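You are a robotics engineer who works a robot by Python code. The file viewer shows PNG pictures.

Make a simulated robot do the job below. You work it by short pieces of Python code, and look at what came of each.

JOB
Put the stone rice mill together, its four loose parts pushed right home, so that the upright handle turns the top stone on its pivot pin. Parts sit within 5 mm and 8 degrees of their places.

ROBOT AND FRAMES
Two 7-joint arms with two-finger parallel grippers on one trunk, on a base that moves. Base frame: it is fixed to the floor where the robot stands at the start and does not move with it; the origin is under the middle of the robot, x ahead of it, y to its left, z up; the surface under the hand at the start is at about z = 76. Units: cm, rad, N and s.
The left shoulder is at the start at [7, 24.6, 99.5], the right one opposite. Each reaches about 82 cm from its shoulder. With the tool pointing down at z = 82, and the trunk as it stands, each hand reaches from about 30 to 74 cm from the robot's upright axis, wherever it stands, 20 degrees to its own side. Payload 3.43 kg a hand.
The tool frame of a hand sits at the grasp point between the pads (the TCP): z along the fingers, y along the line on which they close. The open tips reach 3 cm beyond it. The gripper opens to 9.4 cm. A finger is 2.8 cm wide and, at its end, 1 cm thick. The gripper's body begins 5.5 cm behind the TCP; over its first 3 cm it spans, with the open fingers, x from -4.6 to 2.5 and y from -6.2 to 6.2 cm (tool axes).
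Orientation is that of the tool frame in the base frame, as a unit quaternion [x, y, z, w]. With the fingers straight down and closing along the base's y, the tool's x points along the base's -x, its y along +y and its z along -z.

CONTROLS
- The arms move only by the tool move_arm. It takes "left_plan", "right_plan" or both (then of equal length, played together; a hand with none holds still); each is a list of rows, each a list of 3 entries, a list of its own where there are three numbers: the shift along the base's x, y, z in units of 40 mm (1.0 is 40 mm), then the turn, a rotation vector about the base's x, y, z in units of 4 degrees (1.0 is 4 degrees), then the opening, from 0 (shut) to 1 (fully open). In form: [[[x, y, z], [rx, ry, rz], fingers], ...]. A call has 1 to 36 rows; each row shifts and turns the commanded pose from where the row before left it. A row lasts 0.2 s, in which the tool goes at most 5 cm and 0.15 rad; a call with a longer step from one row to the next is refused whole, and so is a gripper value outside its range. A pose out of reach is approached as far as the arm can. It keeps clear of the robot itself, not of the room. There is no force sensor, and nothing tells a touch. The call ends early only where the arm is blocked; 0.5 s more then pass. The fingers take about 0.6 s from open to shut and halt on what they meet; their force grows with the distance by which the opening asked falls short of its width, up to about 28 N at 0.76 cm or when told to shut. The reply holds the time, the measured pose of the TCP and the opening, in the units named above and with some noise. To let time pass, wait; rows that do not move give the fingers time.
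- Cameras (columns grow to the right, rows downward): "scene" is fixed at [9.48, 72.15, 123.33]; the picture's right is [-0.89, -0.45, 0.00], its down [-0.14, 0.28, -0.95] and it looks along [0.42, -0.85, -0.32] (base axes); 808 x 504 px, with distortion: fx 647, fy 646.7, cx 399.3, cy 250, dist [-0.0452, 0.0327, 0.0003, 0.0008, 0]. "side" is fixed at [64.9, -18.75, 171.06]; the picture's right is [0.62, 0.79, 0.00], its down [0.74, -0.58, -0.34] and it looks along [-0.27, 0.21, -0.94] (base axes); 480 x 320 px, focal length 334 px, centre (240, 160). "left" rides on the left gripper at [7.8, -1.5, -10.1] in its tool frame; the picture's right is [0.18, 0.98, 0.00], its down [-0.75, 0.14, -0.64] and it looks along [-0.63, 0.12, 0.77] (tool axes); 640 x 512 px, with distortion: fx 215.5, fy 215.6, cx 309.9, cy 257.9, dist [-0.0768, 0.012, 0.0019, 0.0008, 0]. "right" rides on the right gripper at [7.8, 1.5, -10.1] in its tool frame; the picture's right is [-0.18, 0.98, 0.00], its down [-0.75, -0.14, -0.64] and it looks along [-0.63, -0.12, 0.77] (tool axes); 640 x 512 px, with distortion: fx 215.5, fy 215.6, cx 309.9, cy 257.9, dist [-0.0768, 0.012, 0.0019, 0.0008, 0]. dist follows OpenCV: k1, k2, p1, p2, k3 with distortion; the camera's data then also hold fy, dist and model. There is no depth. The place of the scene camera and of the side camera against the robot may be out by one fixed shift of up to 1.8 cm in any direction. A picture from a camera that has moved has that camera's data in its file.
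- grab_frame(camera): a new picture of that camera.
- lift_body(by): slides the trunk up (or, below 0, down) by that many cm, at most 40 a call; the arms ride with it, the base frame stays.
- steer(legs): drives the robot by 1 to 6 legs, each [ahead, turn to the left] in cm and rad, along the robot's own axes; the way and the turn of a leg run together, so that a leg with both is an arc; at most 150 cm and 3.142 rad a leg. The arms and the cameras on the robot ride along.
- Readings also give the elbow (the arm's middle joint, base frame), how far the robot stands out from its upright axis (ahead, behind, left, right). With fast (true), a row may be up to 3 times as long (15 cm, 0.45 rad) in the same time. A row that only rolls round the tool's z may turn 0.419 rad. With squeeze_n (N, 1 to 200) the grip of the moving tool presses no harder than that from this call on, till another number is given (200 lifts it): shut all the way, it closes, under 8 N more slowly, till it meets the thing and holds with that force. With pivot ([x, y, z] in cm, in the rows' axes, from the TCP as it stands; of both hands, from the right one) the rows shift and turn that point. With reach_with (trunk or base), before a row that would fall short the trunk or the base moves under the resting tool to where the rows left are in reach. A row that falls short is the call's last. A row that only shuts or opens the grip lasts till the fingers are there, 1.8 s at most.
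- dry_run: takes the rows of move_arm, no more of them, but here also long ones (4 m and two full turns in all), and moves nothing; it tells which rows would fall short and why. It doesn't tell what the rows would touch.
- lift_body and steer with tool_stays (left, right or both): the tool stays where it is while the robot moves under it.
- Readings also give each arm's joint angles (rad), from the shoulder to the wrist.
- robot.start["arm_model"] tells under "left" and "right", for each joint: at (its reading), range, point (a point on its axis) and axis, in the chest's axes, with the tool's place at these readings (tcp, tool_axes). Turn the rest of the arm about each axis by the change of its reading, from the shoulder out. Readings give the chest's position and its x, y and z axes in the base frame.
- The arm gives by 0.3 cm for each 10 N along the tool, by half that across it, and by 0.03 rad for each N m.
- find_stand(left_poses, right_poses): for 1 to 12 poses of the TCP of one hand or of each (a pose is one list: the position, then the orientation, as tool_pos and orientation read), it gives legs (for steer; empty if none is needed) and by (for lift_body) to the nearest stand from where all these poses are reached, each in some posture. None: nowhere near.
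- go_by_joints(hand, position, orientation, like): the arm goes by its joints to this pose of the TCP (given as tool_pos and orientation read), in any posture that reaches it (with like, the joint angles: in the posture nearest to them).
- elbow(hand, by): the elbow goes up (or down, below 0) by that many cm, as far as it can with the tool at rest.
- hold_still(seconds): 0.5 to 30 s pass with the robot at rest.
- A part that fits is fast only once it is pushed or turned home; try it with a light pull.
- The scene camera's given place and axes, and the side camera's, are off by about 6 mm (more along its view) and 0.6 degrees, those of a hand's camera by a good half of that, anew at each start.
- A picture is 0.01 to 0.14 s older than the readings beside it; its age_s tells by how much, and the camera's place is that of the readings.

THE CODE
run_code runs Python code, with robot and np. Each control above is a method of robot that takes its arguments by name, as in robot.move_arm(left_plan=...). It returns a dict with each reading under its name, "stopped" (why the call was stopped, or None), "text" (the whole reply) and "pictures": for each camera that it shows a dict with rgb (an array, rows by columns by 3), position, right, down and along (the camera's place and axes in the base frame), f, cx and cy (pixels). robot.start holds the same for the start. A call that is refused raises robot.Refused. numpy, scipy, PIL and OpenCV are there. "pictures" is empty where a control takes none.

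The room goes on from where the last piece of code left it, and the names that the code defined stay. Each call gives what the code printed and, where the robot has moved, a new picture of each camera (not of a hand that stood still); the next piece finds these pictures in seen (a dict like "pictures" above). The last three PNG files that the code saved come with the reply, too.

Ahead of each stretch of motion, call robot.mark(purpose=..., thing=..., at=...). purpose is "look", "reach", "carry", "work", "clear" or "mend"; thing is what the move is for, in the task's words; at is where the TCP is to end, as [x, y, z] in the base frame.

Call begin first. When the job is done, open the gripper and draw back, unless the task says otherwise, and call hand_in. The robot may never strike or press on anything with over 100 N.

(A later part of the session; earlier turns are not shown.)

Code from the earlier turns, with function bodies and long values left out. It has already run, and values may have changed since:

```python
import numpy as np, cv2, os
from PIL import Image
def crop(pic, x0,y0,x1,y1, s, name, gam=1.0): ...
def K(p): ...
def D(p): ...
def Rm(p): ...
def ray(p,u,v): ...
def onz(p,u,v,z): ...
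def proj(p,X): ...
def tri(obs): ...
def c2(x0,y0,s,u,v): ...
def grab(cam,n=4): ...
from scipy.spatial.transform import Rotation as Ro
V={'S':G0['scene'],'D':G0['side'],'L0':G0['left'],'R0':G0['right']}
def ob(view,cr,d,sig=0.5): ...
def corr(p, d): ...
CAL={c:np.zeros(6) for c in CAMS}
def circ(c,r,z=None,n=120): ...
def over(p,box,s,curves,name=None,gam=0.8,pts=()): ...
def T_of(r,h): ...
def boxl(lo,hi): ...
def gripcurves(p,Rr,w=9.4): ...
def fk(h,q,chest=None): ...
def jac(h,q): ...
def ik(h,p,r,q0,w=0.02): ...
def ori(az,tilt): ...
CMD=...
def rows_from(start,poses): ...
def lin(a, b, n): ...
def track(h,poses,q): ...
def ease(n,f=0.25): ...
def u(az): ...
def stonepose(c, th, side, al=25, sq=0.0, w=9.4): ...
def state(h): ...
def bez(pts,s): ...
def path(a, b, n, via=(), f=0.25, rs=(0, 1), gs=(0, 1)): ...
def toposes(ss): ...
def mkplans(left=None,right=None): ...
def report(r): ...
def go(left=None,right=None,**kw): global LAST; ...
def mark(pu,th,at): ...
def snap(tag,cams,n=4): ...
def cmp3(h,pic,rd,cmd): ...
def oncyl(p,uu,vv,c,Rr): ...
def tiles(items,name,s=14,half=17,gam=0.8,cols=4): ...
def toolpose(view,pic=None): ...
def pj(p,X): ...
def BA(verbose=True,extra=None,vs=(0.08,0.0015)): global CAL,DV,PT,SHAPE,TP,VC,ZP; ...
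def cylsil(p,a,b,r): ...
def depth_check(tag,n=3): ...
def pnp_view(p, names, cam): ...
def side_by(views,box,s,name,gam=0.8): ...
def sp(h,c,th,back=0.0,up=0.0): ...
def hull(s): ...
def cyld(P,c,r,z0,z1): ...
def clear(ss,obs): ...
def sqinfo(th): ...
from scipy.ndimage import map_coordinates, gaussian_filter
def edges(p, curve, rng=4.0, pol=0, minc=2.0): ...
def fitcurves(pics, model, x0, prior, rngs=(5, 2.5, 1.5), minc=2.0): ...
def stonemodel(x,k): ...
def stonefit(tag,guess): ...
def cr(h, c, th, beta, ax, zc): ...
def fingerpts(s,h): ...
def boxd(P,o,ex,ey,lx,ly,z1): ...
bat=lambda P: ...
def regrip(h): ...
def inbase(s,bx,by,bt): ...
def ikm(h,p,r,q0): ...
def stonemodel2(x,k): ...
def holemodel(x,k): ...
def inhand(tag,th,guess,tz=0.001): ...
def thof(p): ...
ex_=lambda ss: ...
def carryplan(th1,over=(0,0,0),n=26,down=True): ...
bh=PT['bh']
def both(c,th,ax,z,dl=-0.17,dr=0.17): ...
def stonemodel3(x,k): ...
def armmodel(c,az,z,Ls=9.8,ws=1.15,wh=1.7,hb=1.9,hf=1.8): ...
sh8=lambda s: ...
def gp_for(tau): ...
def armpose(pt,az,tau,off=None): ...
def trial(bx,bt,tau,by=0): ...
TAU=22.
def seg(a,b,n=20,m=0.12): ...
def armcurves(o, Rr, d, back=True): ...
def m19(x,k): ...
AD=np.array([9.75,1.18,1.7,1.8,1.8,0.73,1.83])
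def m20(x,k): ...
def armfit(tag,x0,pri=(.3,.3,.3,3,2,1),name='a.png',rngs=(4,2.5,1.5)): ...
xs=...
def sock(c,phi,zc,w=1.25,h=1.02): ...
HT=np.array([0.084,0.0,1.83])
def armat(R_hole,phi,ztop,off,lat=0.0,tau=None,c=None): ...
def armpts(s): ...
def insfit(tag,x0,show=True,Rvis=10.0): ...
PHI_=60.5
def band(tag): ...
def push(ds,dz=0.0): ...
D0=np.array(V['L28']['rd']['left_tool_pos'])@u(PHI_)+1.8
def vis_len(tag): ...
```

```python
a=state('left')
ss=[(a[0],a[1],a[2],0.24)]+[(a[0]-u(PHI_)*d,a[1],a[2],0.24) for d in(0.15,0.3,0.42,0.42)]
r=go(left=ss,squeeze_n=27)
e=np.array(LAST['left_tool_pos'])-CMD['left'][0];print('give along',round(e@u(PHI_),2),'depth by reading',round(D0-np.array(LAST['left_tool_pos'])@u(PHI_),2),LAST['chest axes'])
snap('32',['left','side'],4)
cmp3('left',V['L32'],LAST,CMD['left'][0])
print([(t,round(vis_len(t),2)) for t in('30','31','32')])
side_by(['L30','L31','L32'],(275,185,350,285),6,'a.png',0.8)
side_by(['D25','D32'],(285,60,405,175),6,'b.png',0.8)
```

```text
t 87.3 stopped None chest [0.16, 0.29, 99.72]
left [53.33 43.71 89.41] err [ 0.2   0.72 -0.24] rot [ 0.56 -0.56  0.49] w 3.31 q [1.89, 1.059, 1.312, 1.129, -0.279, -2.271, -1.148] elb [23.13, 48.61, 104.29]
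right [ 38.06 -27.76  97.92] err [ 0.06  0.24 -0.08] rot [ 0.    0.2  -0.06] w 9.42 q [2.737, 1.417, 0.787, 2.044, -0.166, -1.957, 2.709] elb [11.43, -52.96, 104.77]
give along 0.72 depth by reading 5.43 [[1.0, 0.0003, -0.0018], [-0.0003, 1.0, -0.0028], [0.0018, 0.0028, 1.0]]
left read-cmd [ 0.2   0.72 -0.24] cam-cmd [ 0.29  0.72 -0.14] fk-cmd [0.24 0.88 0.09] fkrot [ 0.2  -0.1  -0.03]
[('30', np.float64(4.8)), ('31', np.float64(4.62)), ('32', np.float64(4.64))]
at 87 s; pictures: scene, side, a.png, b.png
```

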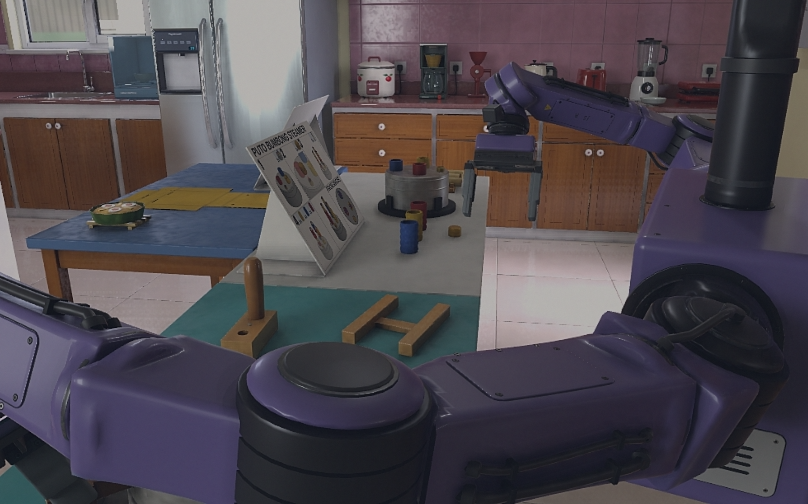

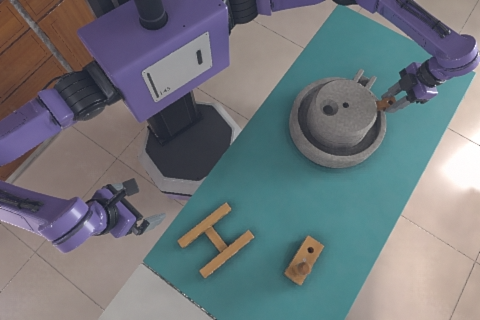

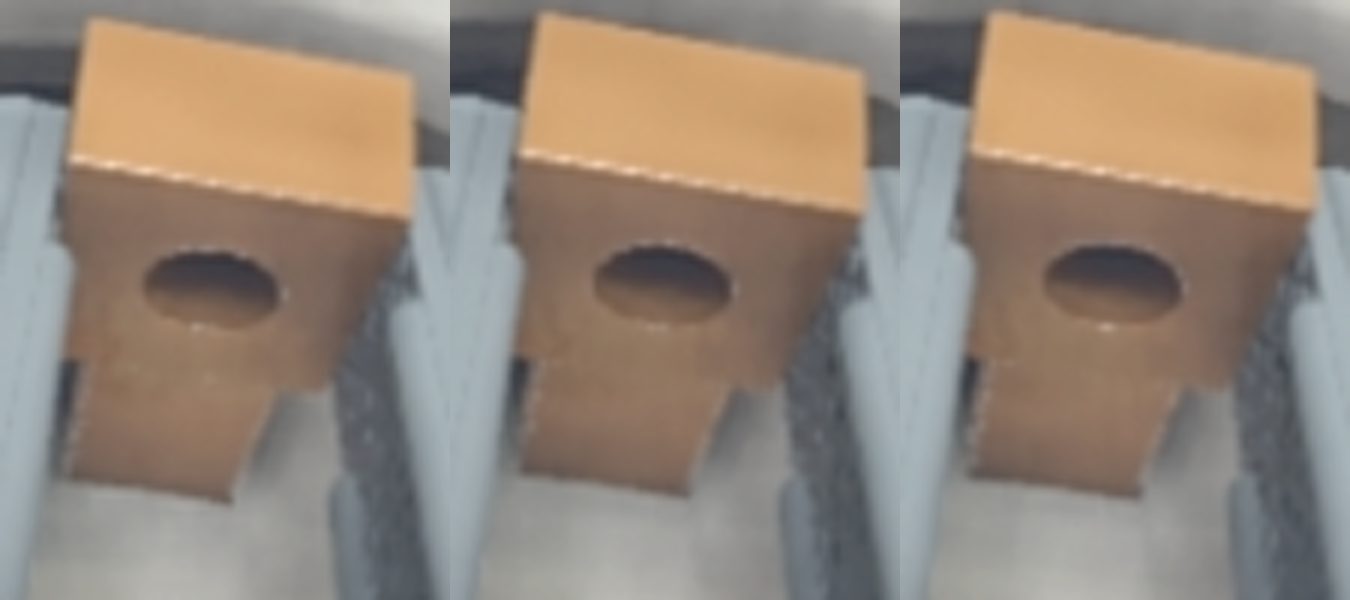

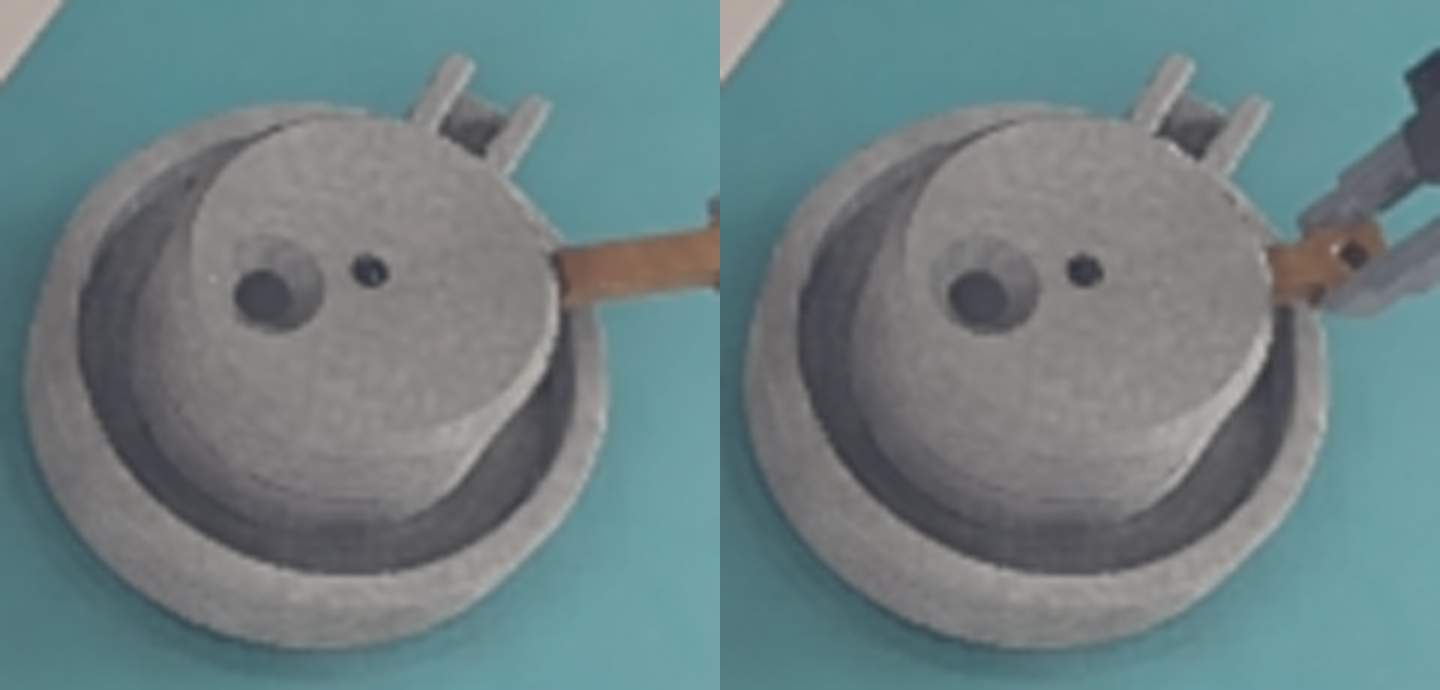

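```python
hn=PT['hant'];print(hn)
def silpts(p,c,zs,rs,ax=(0,0,1)):
    out=[[],[]];ax=np.array(ax,float)
    for z,r_ in zip(zs,rs):
        o=np.array(c)+ax*z;d=p['position']-o;d=d-ax*(d@ax);L_=np.linalg.norm(d);d/=L_;n=np.cross(ax,d);s=r_/L_
        for k,sg in enumerate((1,-1)): out[k].append(o+r_*(d*s+sg*n*np.sqrt(1-s*s)))
    return [np.array(o) for o in out]
pics=[VC['L1'],VC['L2'],VC['S'],corr(V['S19'],CAL['scene']),corr(V['L3'],CAL['left'])]
zs=np.linspace(0.6,8,38)
def hm(x,k): return silpts(pics[k],[x[0],x[1],79.37],zs,np.interp(zs,[0,4,8],x[2:5]))+([circ([x[0],x[1],x[5]],x[6],n=40)] if k in(0,1,4) else [])
xh,e,n=fitcurves(pics,hm,np.array([hn[0],hn[1],1.35,1.4,1.45,89.4,0.85]),np.array([.3,.3,.2,.2,.2,.3,.2]),rngs=(4,2,1.5));print(xh,e,n)
a_=over(pics[3],(232,250,282,335),10,hm(xh,3),gam=.6);b_=over(pics[1],(315,70,430,195),6.8,hm(xh,1),gam=.9)
Image.fromarray(np.hstack([a_,b_[:850]])).save('a.png')
HT_=40.;HAZ=-30.;HG=np.array([0.0,0,1.2])
def hpose(pt,az,off,g): return (np.array(pt)-ori(az,HT_).apply(HG)-off,az,HT_,g)
off=np.array([-0.15,0,-0.15])
hg=hpose([xh[0],xh[1],85.0],HAZ,off,0.6)
a=state('left')
rel=[(a[0]+u(PHI_)*0.35,a[1],a[2],0.24),(a[0]+u(PHI_)*0.65,a[1],a[2],0.24),(a[0]+u(PHI_)*0.65,a[1],a[2],0.55)]
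b0=a[0]+u(PHI_)*0.65
rel+=[(b0+[0,0,z]+u(PHI_)*z*0.25,a[1],a[2],0.6) for z in(0.7,2.2,4.2)]
hpre=(hg[0]-u(HAZ)*4.5+[0,0,2.5],*hg[1:])
ss=path(rel[-1],hpre,24,via=[rel[-1][0]+[0,0,7],np.array([60,15,98]),hpre[0]-u(HAZ)*4+[0,0,3]],f=0.2,rs=(0.05,0.92))
obs3=dict(stone=(bh,9,80,89.9),armhead=(np.r_[xs[:2],0]+u(PHI_)*13.7,2.5,85.7,87.6),handle=(hn,1.5,76,89.4))
for k,o in obs3.items(): print(k,[round(float(cyld(np.r_[hull(s),fingerpts(s,'left')],*o)),1) for s in ss])
hi=hpose(np.r_[xs[:2],85+8.25]+u(PHI_)*13.7,45,off,0.3)
seq=rel[1:]+ss[::2]+[hg,(hg[0]+[0,0,5],*hg[1:])]+path((hg[0]+[0,0,5],*hg[1:]),(hi[0]+[0,0,4],*hi[1:]),10,via=[[60,20,102]])+[hi]
print(robot.dry_run(left_plan=rows_from(CMD['left'],toposes(seq)))['text'])
```

```text
[71.71  -5.873 89.411]
[71.765 -5.766  1.234  1.449  1.482 89.454  0.807] 0.1492758809275186 343
stone [4.2, 4.4, 4.5, 4.4, 4.0, 4.1, 4.2, 4.2, 4.0, 3.9, 5.0, 7.2, 9.2, 8.4, 7.7, 7.6, 8.6, 10.6, 13.3, 16.1, 17.9, 18.5, 18.8, 18.8]
armhead [3.1, 3.9, 4.8, 5.6, 6.3, 7.5, 9.4, 11.8, 14.0, 13.7, 13.8, 14.4, 15.6, 17.3, 19.5, 22.0, 24.8, 27.8, 30.6, 32.6, 33.7, 34.4, 34.7, 34.8]
handle [47.1, 46.8, 45.9, 44.2, 42.0, 39.5, 37.0, 34.5, 32.1, 29.7, 27.3, 24.9, 22.4, 20.0, 17.2, 14.4, 11.7, 9.0, 6.5, 4.3, 3.1, 2.4, 2.0, 1.9]
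every row is in reach
at 87 s; pictures: scene, side, a.png
```

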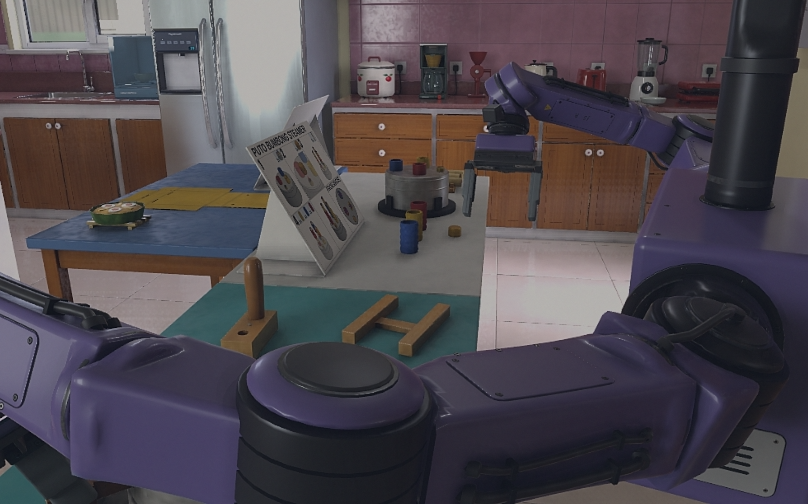

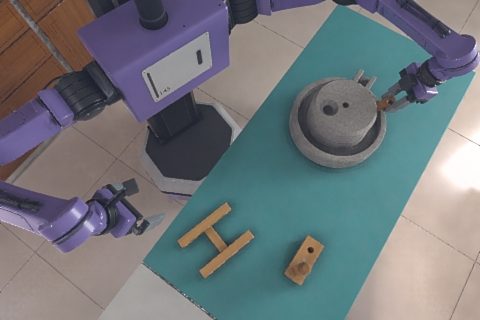

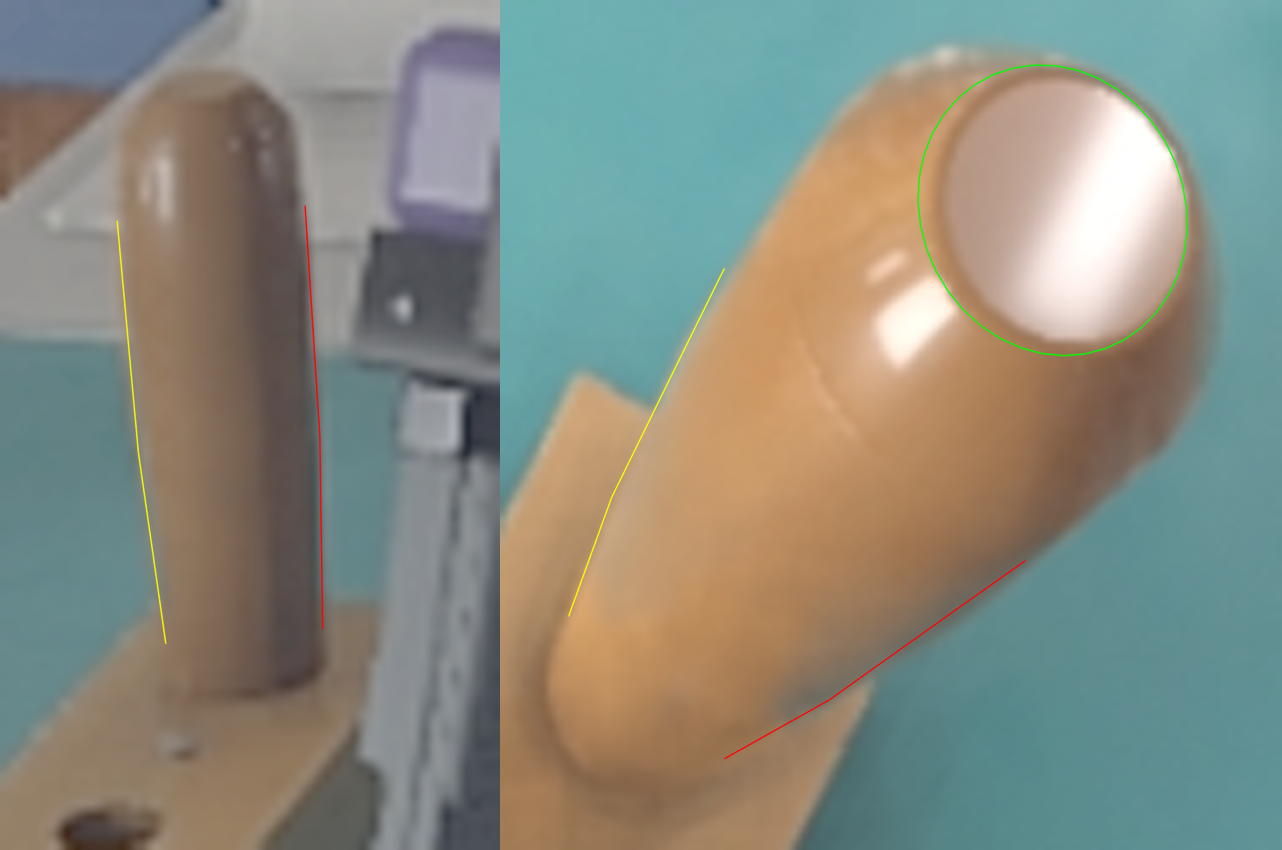

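```python
mark('clear','wooden arm',rel[-1][0])
r=go(left=rel)
mark('reach','upright handle',hg[0])
r=go(left=ss)
snap('33',['left','scene','side'],6)
cmp3('left',V['L33'],LAST,CMD['left'][0])
crop(V['S33'],50,350,380,504,4,'b.png',0.55)
crop(V['L33'],230,90,400,320,5,'a.png',0.9)
```

```text
t 89.3 stopped None chest [-0.01, -0.01, 99.7]
left [54.06 44.39 93.99] err [ 0.09 -0.08  0.14] rot [ 0.12 -0.2   0.01] w 5.64 q [1.972, 0.967, 1.26, 0.965, -0.11, -2.445, -1.087] elb [24.85, 46.88, 106.2]
right [ 37.97 -27.84  97.84] err [-0.03  0.16 -0.16] rot [ 0.1   0.01 -0.28] w 9.42 q [2.737, 1.417, 0.787, 2.044, -0.166, -1.957, 2.709] elb [11.43, -52.96, 104.77]
t 94.8 stopped None chest [-0.04, -0.02, 99.65]
left [67.28 -3.23 88.67] err [-0.07 -0.1   0.1 ] rot [0.05 0.15 0.14] w 5.64 q [2.07, 0.105, 0.904, 1.232, -1.033, -0.703, 0.719] elb [33.22, 25.56, 111.76]
right [ 37.97 -27.89  97.83] err [-0.03  0.11 -0.17] rot [ 0.1   0.01 -0.28] w 9.42 q [2.738, 1.414, 0.789, 2.04, -0.162, -1.958, 2.71] elb [11.33, -52.93, 104.89]
left read-cmd [-0.07 -0.1   0.1 ] cam-cmd [ 0.08  0.01 -0.02] fk-cmd [-0.07 -0.05  0.04] fkrot [-0.12  0.02  0.05]
at 95 s; pictures: scene, left, side, b.png, a.png
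```

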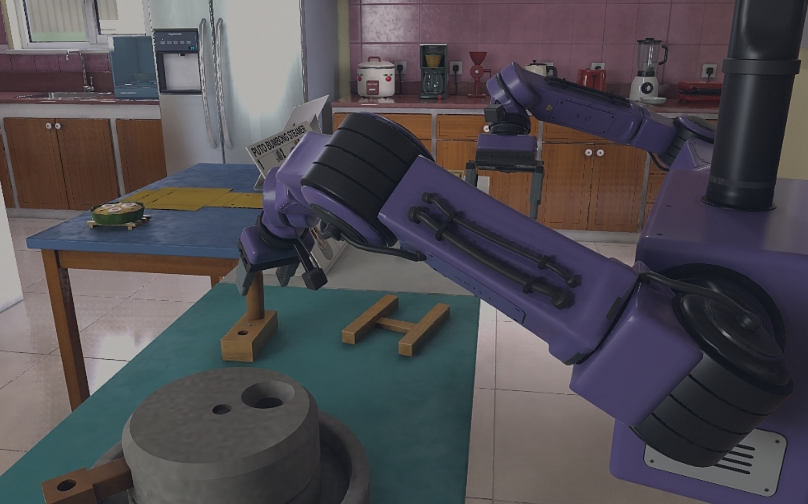

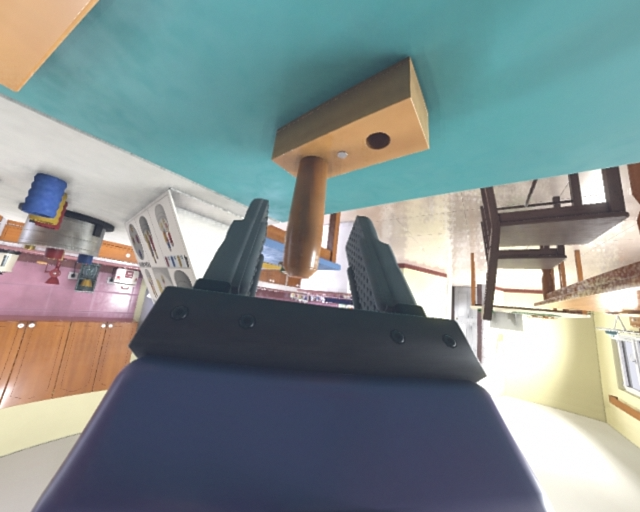

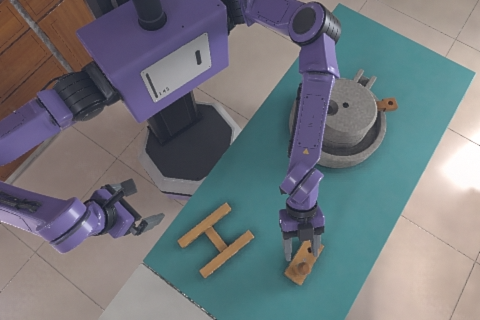

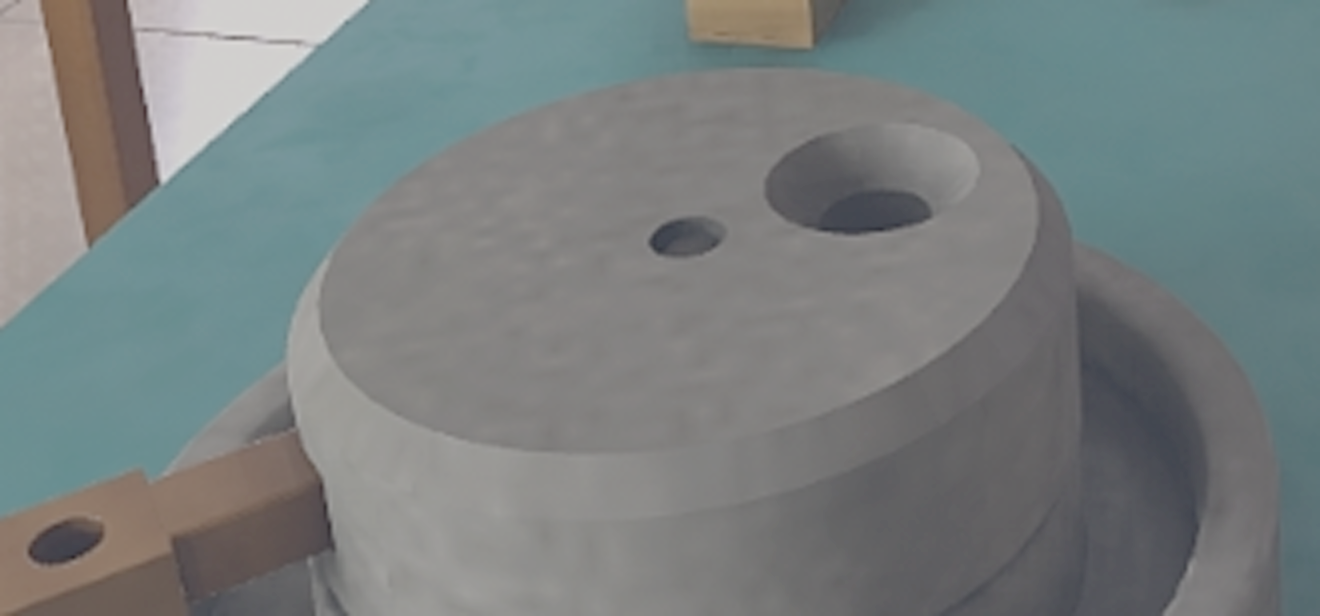

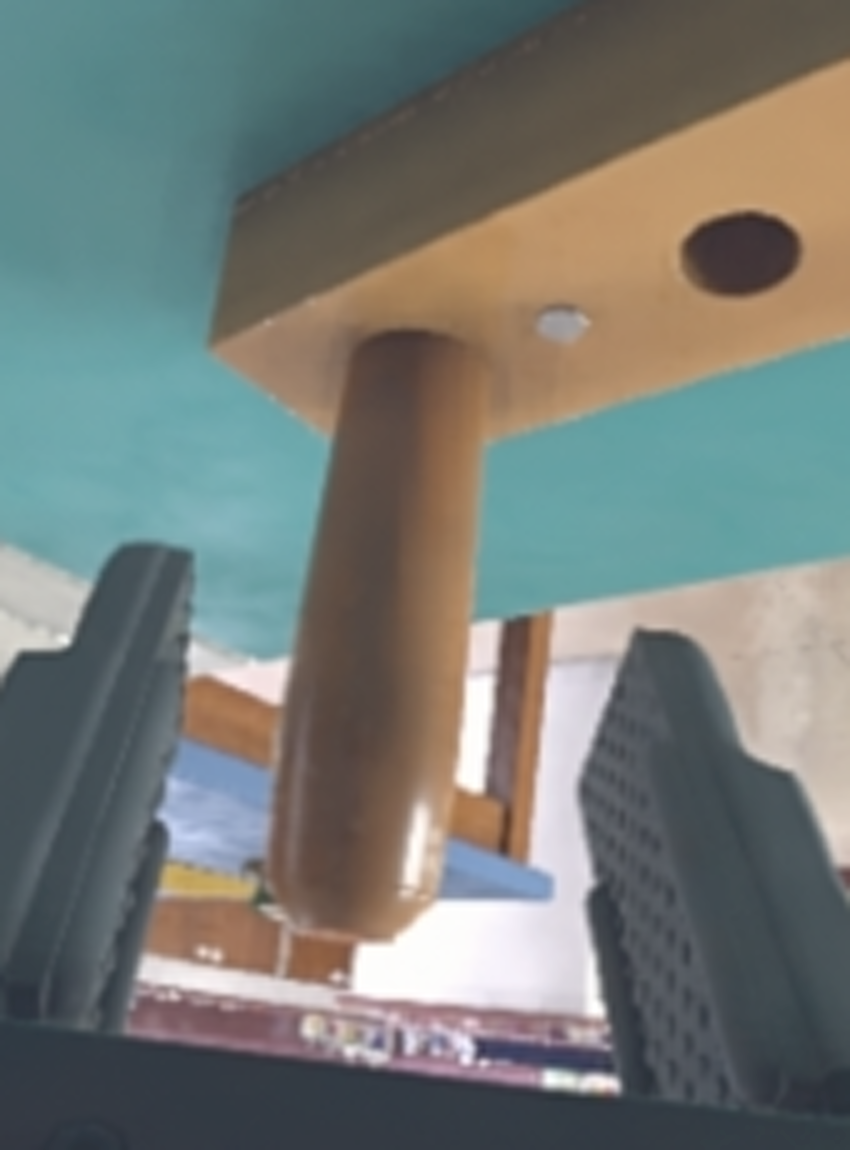

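```python
Lc=corr(V['L33'],CAL['left']);Sc=corr(V['S33'],CAL['scene']);Dc=corr(V['D33'],CAL['side'])
pics=[Lc]
zs=np.linspace(0.6,8,38)
def hm2(x,k): return silpts(pics[k],[x[0],x[1],79.37],zs,np.interp(zs,[0,2,4,6,8],x[2:7]))+[circ([x[0],x[1],79.37],x[2],n=60)[18:33]]
xh2,e,n=fitcurves(pics,hm2,np.array([71.75,-5.8,1.28,1.36,1.44,1.48,1.48]),np.array([.3,.3,.05,.05,.05,.05,.05]),rngs=(3,2,1.5));print(xh2,e,n)
print('screw',onz(Lc,*c2(230,90,5,563,323),79.42),PT['screw'],'pin hole',onz(Lc,*c2(230,90,5,741,253),79.37),PT['pinb'])
over(Lc,(270,140,350,290),7,hm2(xh2,0),'a.png',.9)
tp,tq=toolpose('L33');print('tcp-cmd',tp-CMD['left'][0],np.degrees((tq*CMD['left'][1].inv()).as_rotvec()))
xs2,e,n=fitcurves([Sc,Dc],stonemodel3,np.array([46.35,31.2,89.85,60.5,4.6]),np.array([.3,.3,.03,5,.05]),rngs=(3,1.5));print('stone',xs2,'was',xs,'bed',bh)
def m33(x,k): return armcurves(x[:3],Ro.from_euler('z',x[3],degrees=True)*Ro.from_euler('yx',x[4:6],degrees=True),[4.6,1.15,1.7,1.8,1.8,0.73,1.8],back=False)[:2]+armcurves(x[:3],Ro.from_euler('z',x[3],degrees=True)*Ro.from_euler('yx',x[4:6],degrees=True),AD,back=False)[3:]
h0=np.r_[xs2[:2],87.5]+u(60.5)*13.75
xa,e,n=fitcurves([Sc,Dc],m33,np.r_[h0,240.5,0,0],np.array([.3,.3,.1,1,1,.3]),rngs=(3,2,1.5));print('arm',xa,e,n,'R',np.linalg.norm(xa[:2]-xs2[:2]))
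over(Sc,(35,450,145,504),12,m33(xa,0),'b.png',.55);over(Dc,(365,88,405,120),25,m33(xa,0),'c.png',.9)
```

```text
[71.904 -5.69   1.289  1.34   1.421  1.483  1.487] 0.11169368459084186 89
screw [71.011 -2.805 79.42 ] [70.819 -2.903 79.364] pin hole [70.029  0.098 79.37 ] [69.939 -0.028 79.365]
tcp-cmd [0.103 0.036 0.016] [-0.03   0.019  0.309]
stone [46.36  31.282 89.855 61.58   4.605] was [46.502 31.46  89.844 60.505  4.604] bed [46.465 31.406 83.857]
arm [ 53.224  43.315  87.318 239.693  -1.812  -0.37 ] 0.12469802660036186 273 R 13.853097033536843
at 95 s; pictures: a.png, b.png, c.png
```

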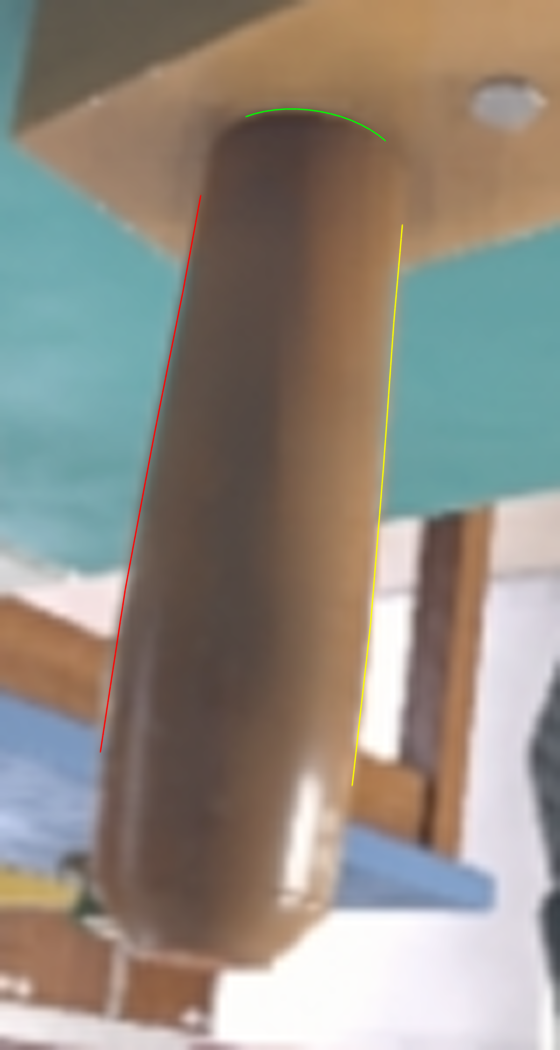

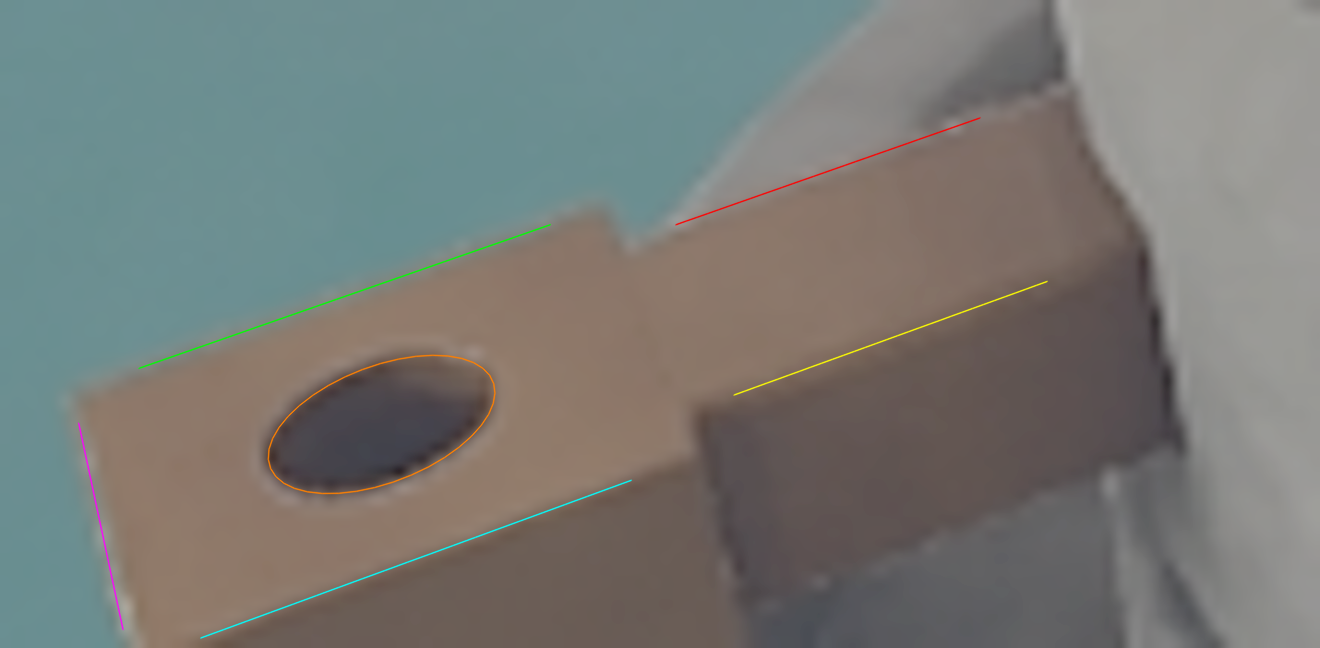

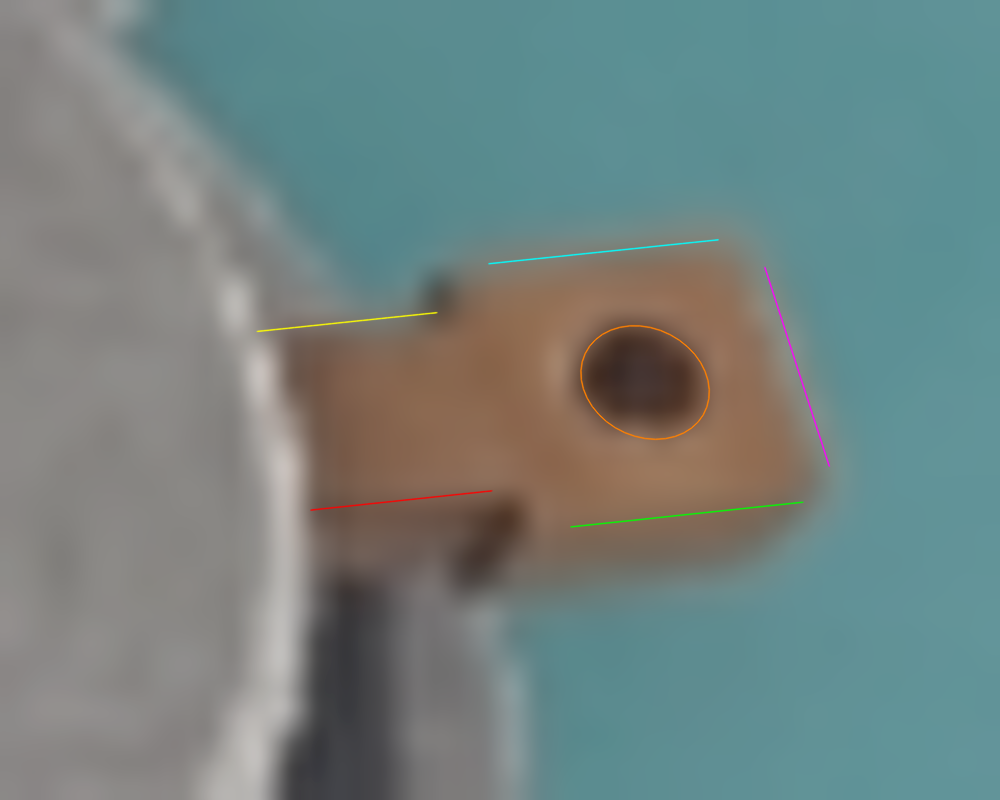

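```python
import inspect
snap('34',['left','scene','side'],4)
Image.fromarray(V['L34']['rgb'].astype(np.uint8)).save('a.png')
Image.fromarray(V['S34']['rgb'].astype(np.uint8)).save('b.png')
Image.fromarray(V['D34']['rgb'].astype(np.uint8)).resize((960,640)).save('c.png')
print(toolpose('L34')[0], CMD['left'][0])
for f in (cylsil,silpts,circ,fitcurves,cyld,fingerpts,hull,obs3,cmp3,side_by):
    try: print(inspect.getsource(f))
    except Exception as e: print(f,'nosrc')
```

```text
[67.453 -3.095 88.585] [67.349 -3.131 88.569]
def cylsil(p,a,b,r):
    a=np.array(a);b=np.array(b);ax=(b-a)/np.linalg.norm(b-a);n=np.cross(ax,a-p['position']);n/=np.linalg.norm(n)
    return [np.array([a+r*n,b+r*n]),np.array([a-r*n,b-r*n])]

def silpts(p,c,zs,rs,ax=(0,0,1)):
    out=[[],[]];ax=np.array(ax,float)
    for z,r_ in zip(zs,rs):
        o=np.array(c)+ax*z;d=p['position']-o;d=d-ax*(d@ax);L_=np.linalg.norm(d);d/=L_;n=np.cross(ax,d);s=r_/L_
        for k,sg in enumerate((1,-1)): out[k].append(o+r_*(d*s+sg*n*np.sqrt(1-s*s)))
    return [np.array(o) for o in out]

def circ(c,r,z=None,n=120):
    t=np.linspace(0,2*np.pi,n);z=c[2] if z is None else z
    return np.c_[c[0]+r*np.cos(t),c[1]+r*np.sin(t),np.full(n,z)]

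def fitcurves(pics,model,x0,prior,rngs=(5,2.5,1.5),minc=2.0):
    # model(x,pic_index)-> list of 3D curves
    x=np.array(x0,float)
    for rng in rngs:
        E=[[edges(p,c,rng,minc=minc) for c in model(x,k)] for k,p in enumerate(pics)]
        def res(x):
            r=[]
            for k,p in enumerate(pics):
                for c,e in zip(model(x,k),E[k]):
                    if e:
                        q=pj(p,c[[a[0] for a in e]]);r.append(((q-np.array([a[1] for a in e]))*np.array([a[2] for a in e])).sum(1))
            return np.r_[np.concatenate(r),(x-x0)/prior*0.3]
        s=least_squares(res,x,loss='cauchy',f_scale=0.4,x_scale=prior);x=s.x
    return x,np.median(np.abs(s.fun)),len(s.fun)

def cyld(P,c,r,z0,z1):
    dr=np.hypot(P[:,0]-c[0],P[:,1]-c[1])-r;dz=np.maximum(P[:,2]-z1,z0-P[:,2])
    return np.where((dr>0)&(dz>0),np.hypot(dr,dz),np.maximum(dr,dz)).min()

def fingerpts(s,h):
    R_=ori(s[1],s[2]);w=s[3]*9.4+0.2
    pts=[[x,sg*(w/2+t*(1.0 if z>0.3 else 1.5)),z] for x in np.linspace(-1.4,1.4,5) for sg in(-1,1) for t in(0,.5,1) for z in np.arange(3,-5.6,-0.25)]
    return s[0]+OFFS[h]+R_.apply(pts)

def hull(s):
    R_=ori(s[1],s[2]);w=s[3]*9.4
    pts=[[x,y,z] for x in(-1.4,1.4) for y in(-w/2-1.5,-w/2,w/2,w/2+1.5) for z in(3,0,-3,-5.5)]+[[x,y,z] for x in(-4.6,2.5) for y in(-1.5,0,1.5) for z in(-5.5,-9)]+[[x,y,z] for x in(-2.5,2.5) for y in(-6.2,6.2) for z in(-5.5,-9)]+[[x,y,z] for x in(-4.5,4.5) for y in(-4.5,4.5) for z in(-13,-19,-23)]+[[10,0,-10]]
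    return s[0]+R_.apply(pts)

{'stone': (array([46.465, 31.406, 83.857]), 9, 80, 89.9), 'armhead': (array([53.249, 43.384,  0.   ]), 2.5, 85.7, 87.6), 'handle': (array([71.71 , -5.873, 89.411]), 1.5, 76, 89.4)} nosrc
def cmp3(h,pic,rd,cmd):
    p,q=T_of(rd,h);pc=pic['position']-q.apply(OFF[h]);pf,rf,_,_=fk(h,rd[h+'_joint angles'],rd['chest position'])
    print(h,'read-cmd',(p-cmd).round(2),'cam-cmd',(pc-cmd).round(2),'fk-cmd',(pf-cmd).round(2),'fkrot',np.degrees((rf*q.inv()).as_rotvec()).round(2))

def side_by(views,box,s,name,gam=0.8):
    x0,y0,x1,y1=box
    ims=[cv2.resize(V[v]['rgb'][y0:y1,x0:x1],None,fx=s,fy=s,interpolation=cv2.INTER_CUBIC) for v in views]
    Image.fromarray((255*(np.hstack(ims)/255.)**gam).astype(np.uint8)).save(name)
at 95 s; pictures: a.png, b.png, c.png
```

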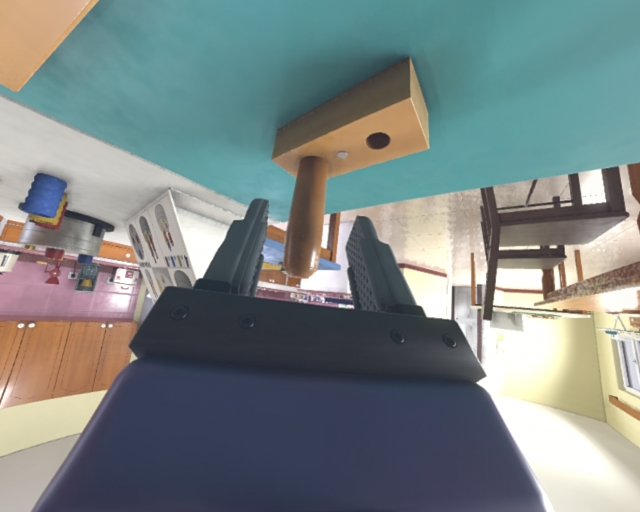

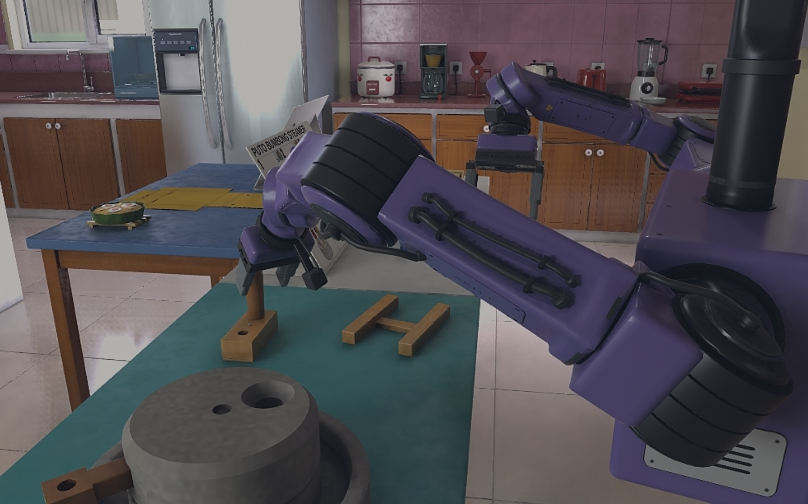

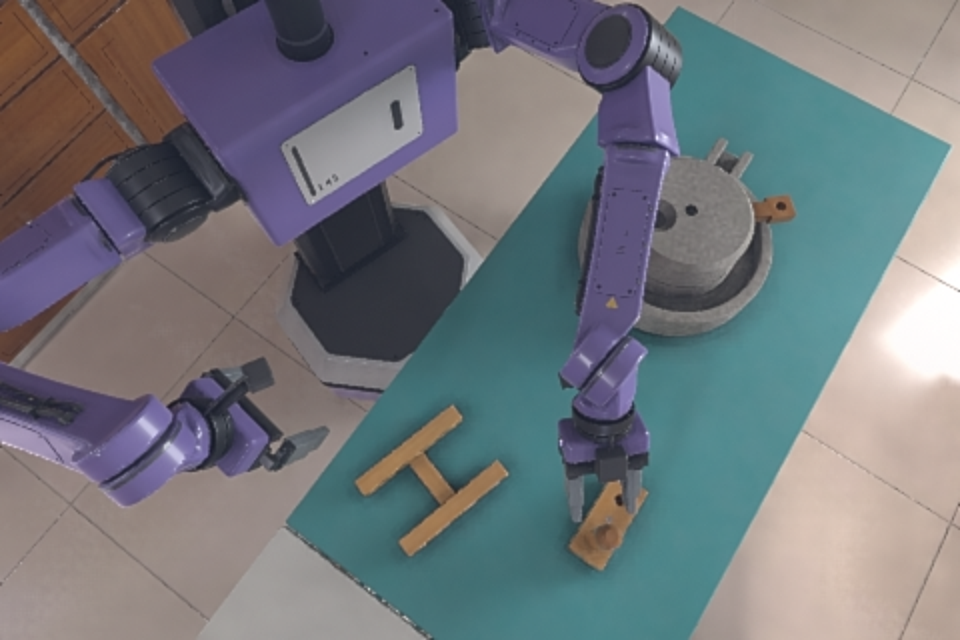

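```python
hg=hpose([71.90,-5.69,85.0],HAZ,np.array([0.10,0.04,0.02]),0.6)
print(hg)
hg2=(hg[0],hg[1],hg[2],0.48)
mark('reach','upright handle',hg[0])
go(left=path(state('left'),hg2,5,gs=(0.3,1)))
snap('35',['left','scene','side'],4)
print(toolpose('L35')[0]-CMD['left'][0])
p=V['L35']
zs=np.linspace(79.4,89.4,11)
cv=silpts(p,[71.90,-5.69,0],zs,np.interp(zs,[79.4,83,89.4],[1.29,1.48,1.48]))
over(p,(200,80,440,340),4,cv,'a.png')
crop(V['S35'],180,200,380,380,5,'b.png',0.7)
crop(V['D35'],250,200,360,310,8,'c.png')
```

```text
(array([71.132, -5.344, 85.899]), -30.0, 40.0, 0.6)
t 96.8 stopped None chest [-0.05, -0.01, 99.65]
left [71.18 -5.39 85.87] err [ 0.05 -0.05 -0.03] rot [0.09 0.29 0.16] w 4.46 q [1.89, -0.028, 0.953, 0.911, -0.958, -0.761, 0.567] elb [35.16, 21.43, 107.08]
right [ 37.97 -27.88  97.83] err [-0.03  0.12 -0.17] rot [ 0.1   0.01 -0.28] w 9.42 q [2.738, 1.414, 0.789, 2.04, -0.162, -1.958, 2.71] elb [11.33, -52.93, 104.89]
[ 0.05  -0.055 -0.123]
at 97 s; pictures: scene, left, side, a.png, b.png, c.png
```

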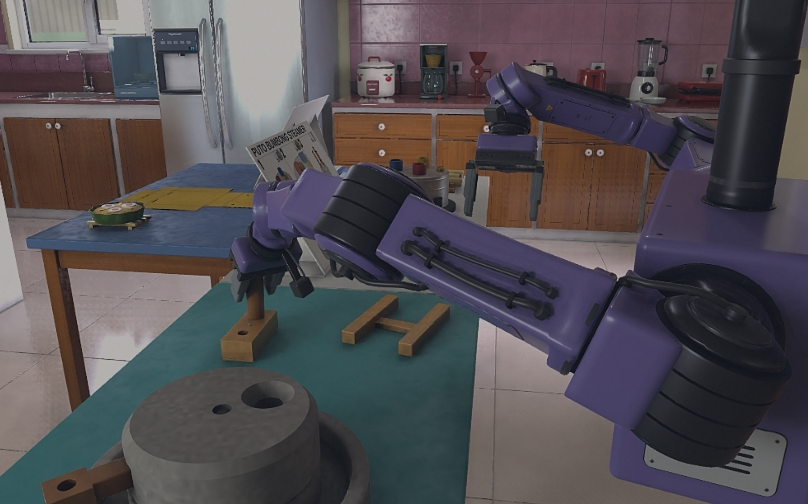

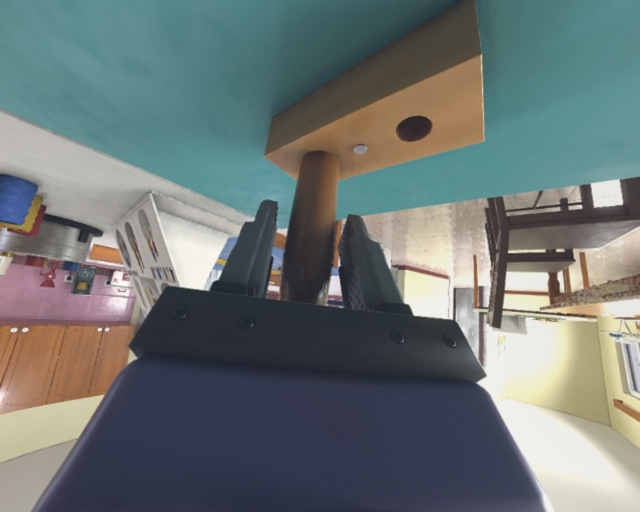

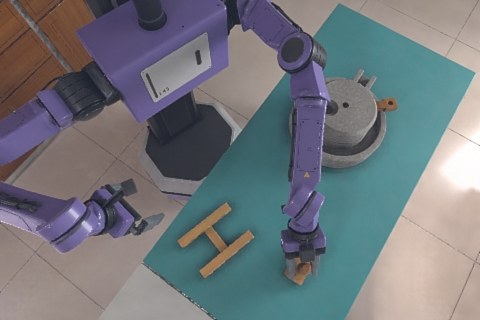

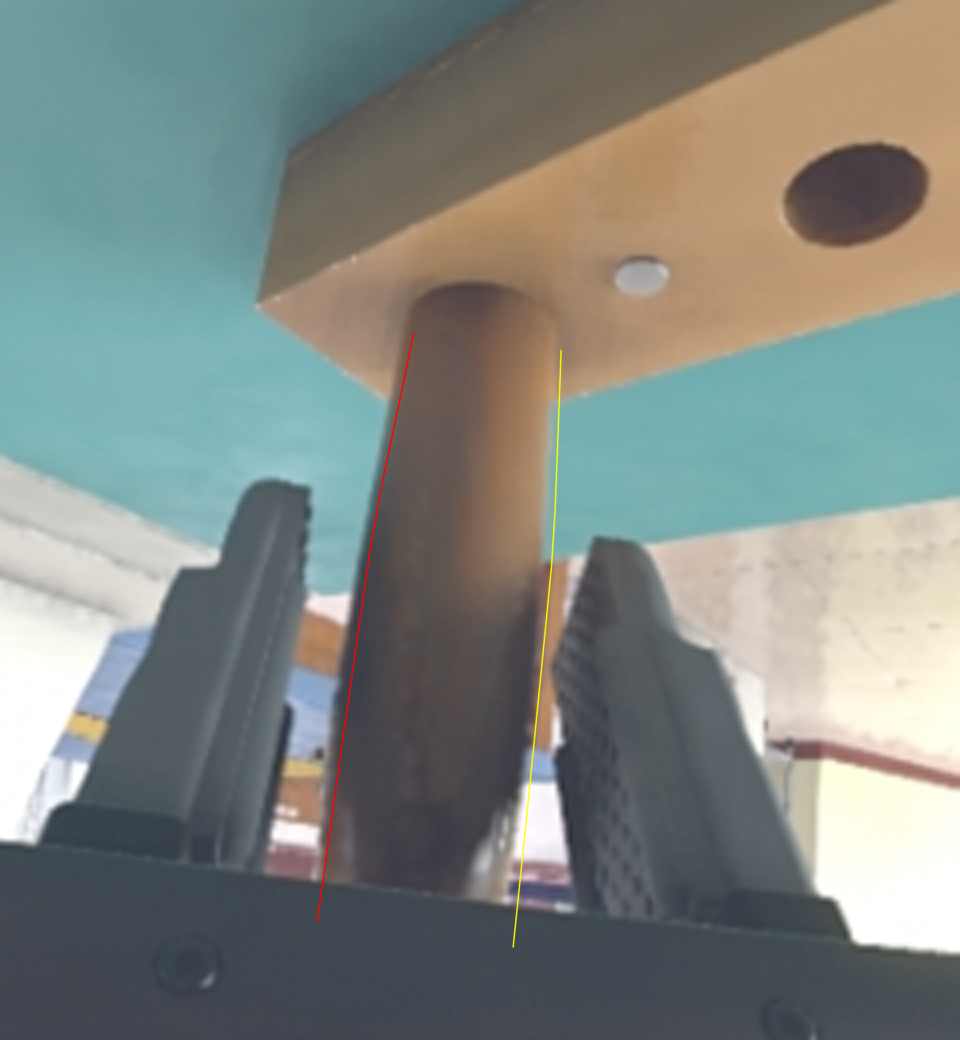

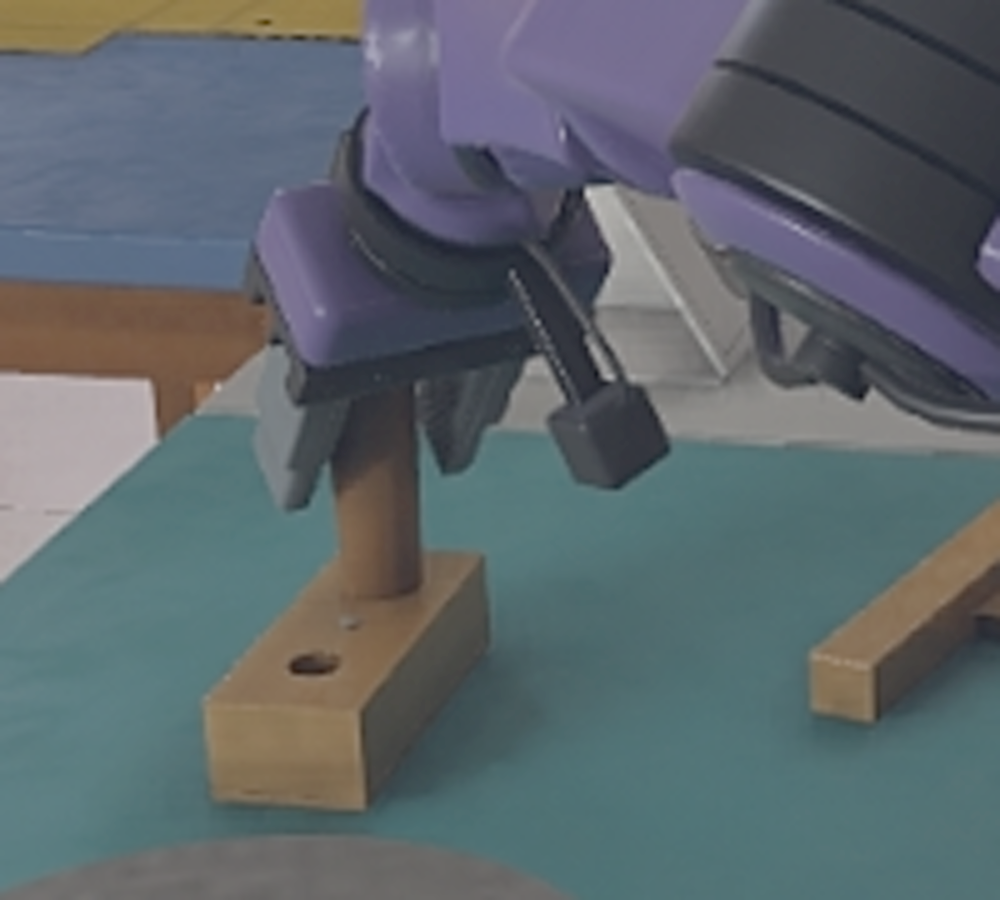

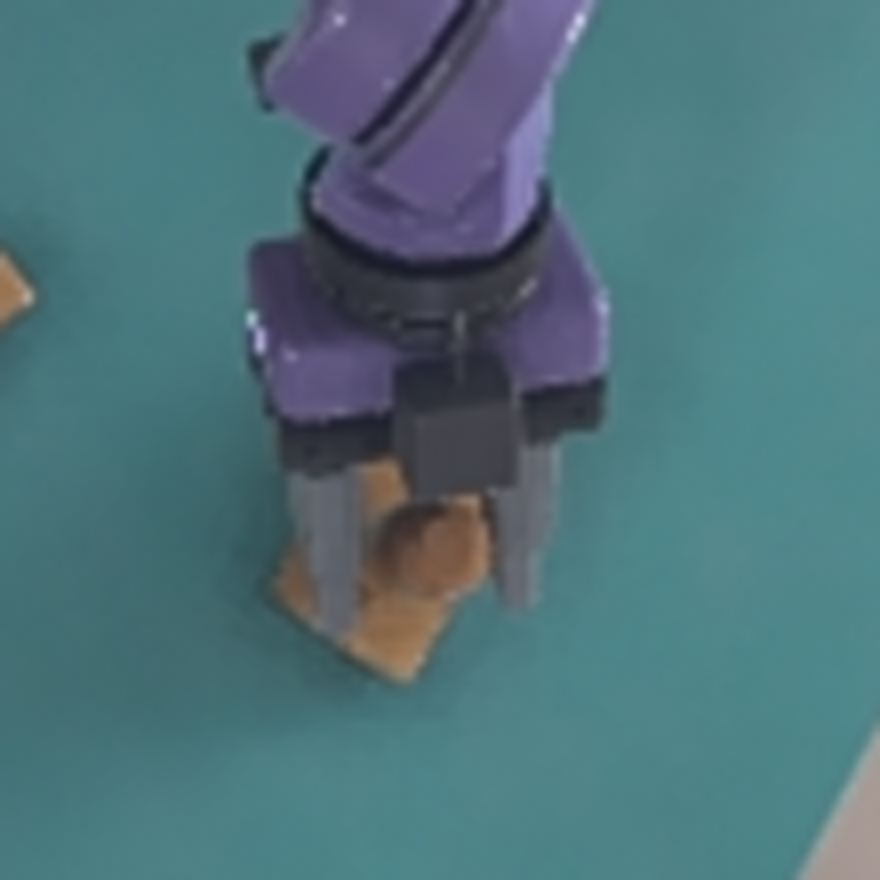

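```python
p=corr(V['L35'],CAL['left'])
zs=np.linspace(80,88,30)
def mh(x,k):
    rs=np.interp(zs,[79.4,82,84.5,87,89.4],x[2:7])
    return silpts(p,[x[0],x[1],0],zs,rs)+[circ([x[0],x[1],79.37],x[2])[ 45:75]]
x0=np.array([71.9,-5.69,1.29,1.42,1.48,1.48,1.4])
x,e,n=fitcurves([p],mh,x0,np.array([.2,.2,.03,.05,.05,.05,.05]),(3,2,1.5))
print(x,e,n)
over(p,(200,80,440,340),4,mh(x,0),'a.png')
tp,tr=toolpose('L35')
print('handle pt in tool',tr.inv().apply(np.array([x[0],x[1],85.0])-tp))
```

```text
[71.813 -5.74   1.28   1.363  1.473  1.483  1.34 ] 0.062148224930370886 80
handle pt in tool [-0.052  0.019  1.055]
at 97 s; pictures: a.png
```

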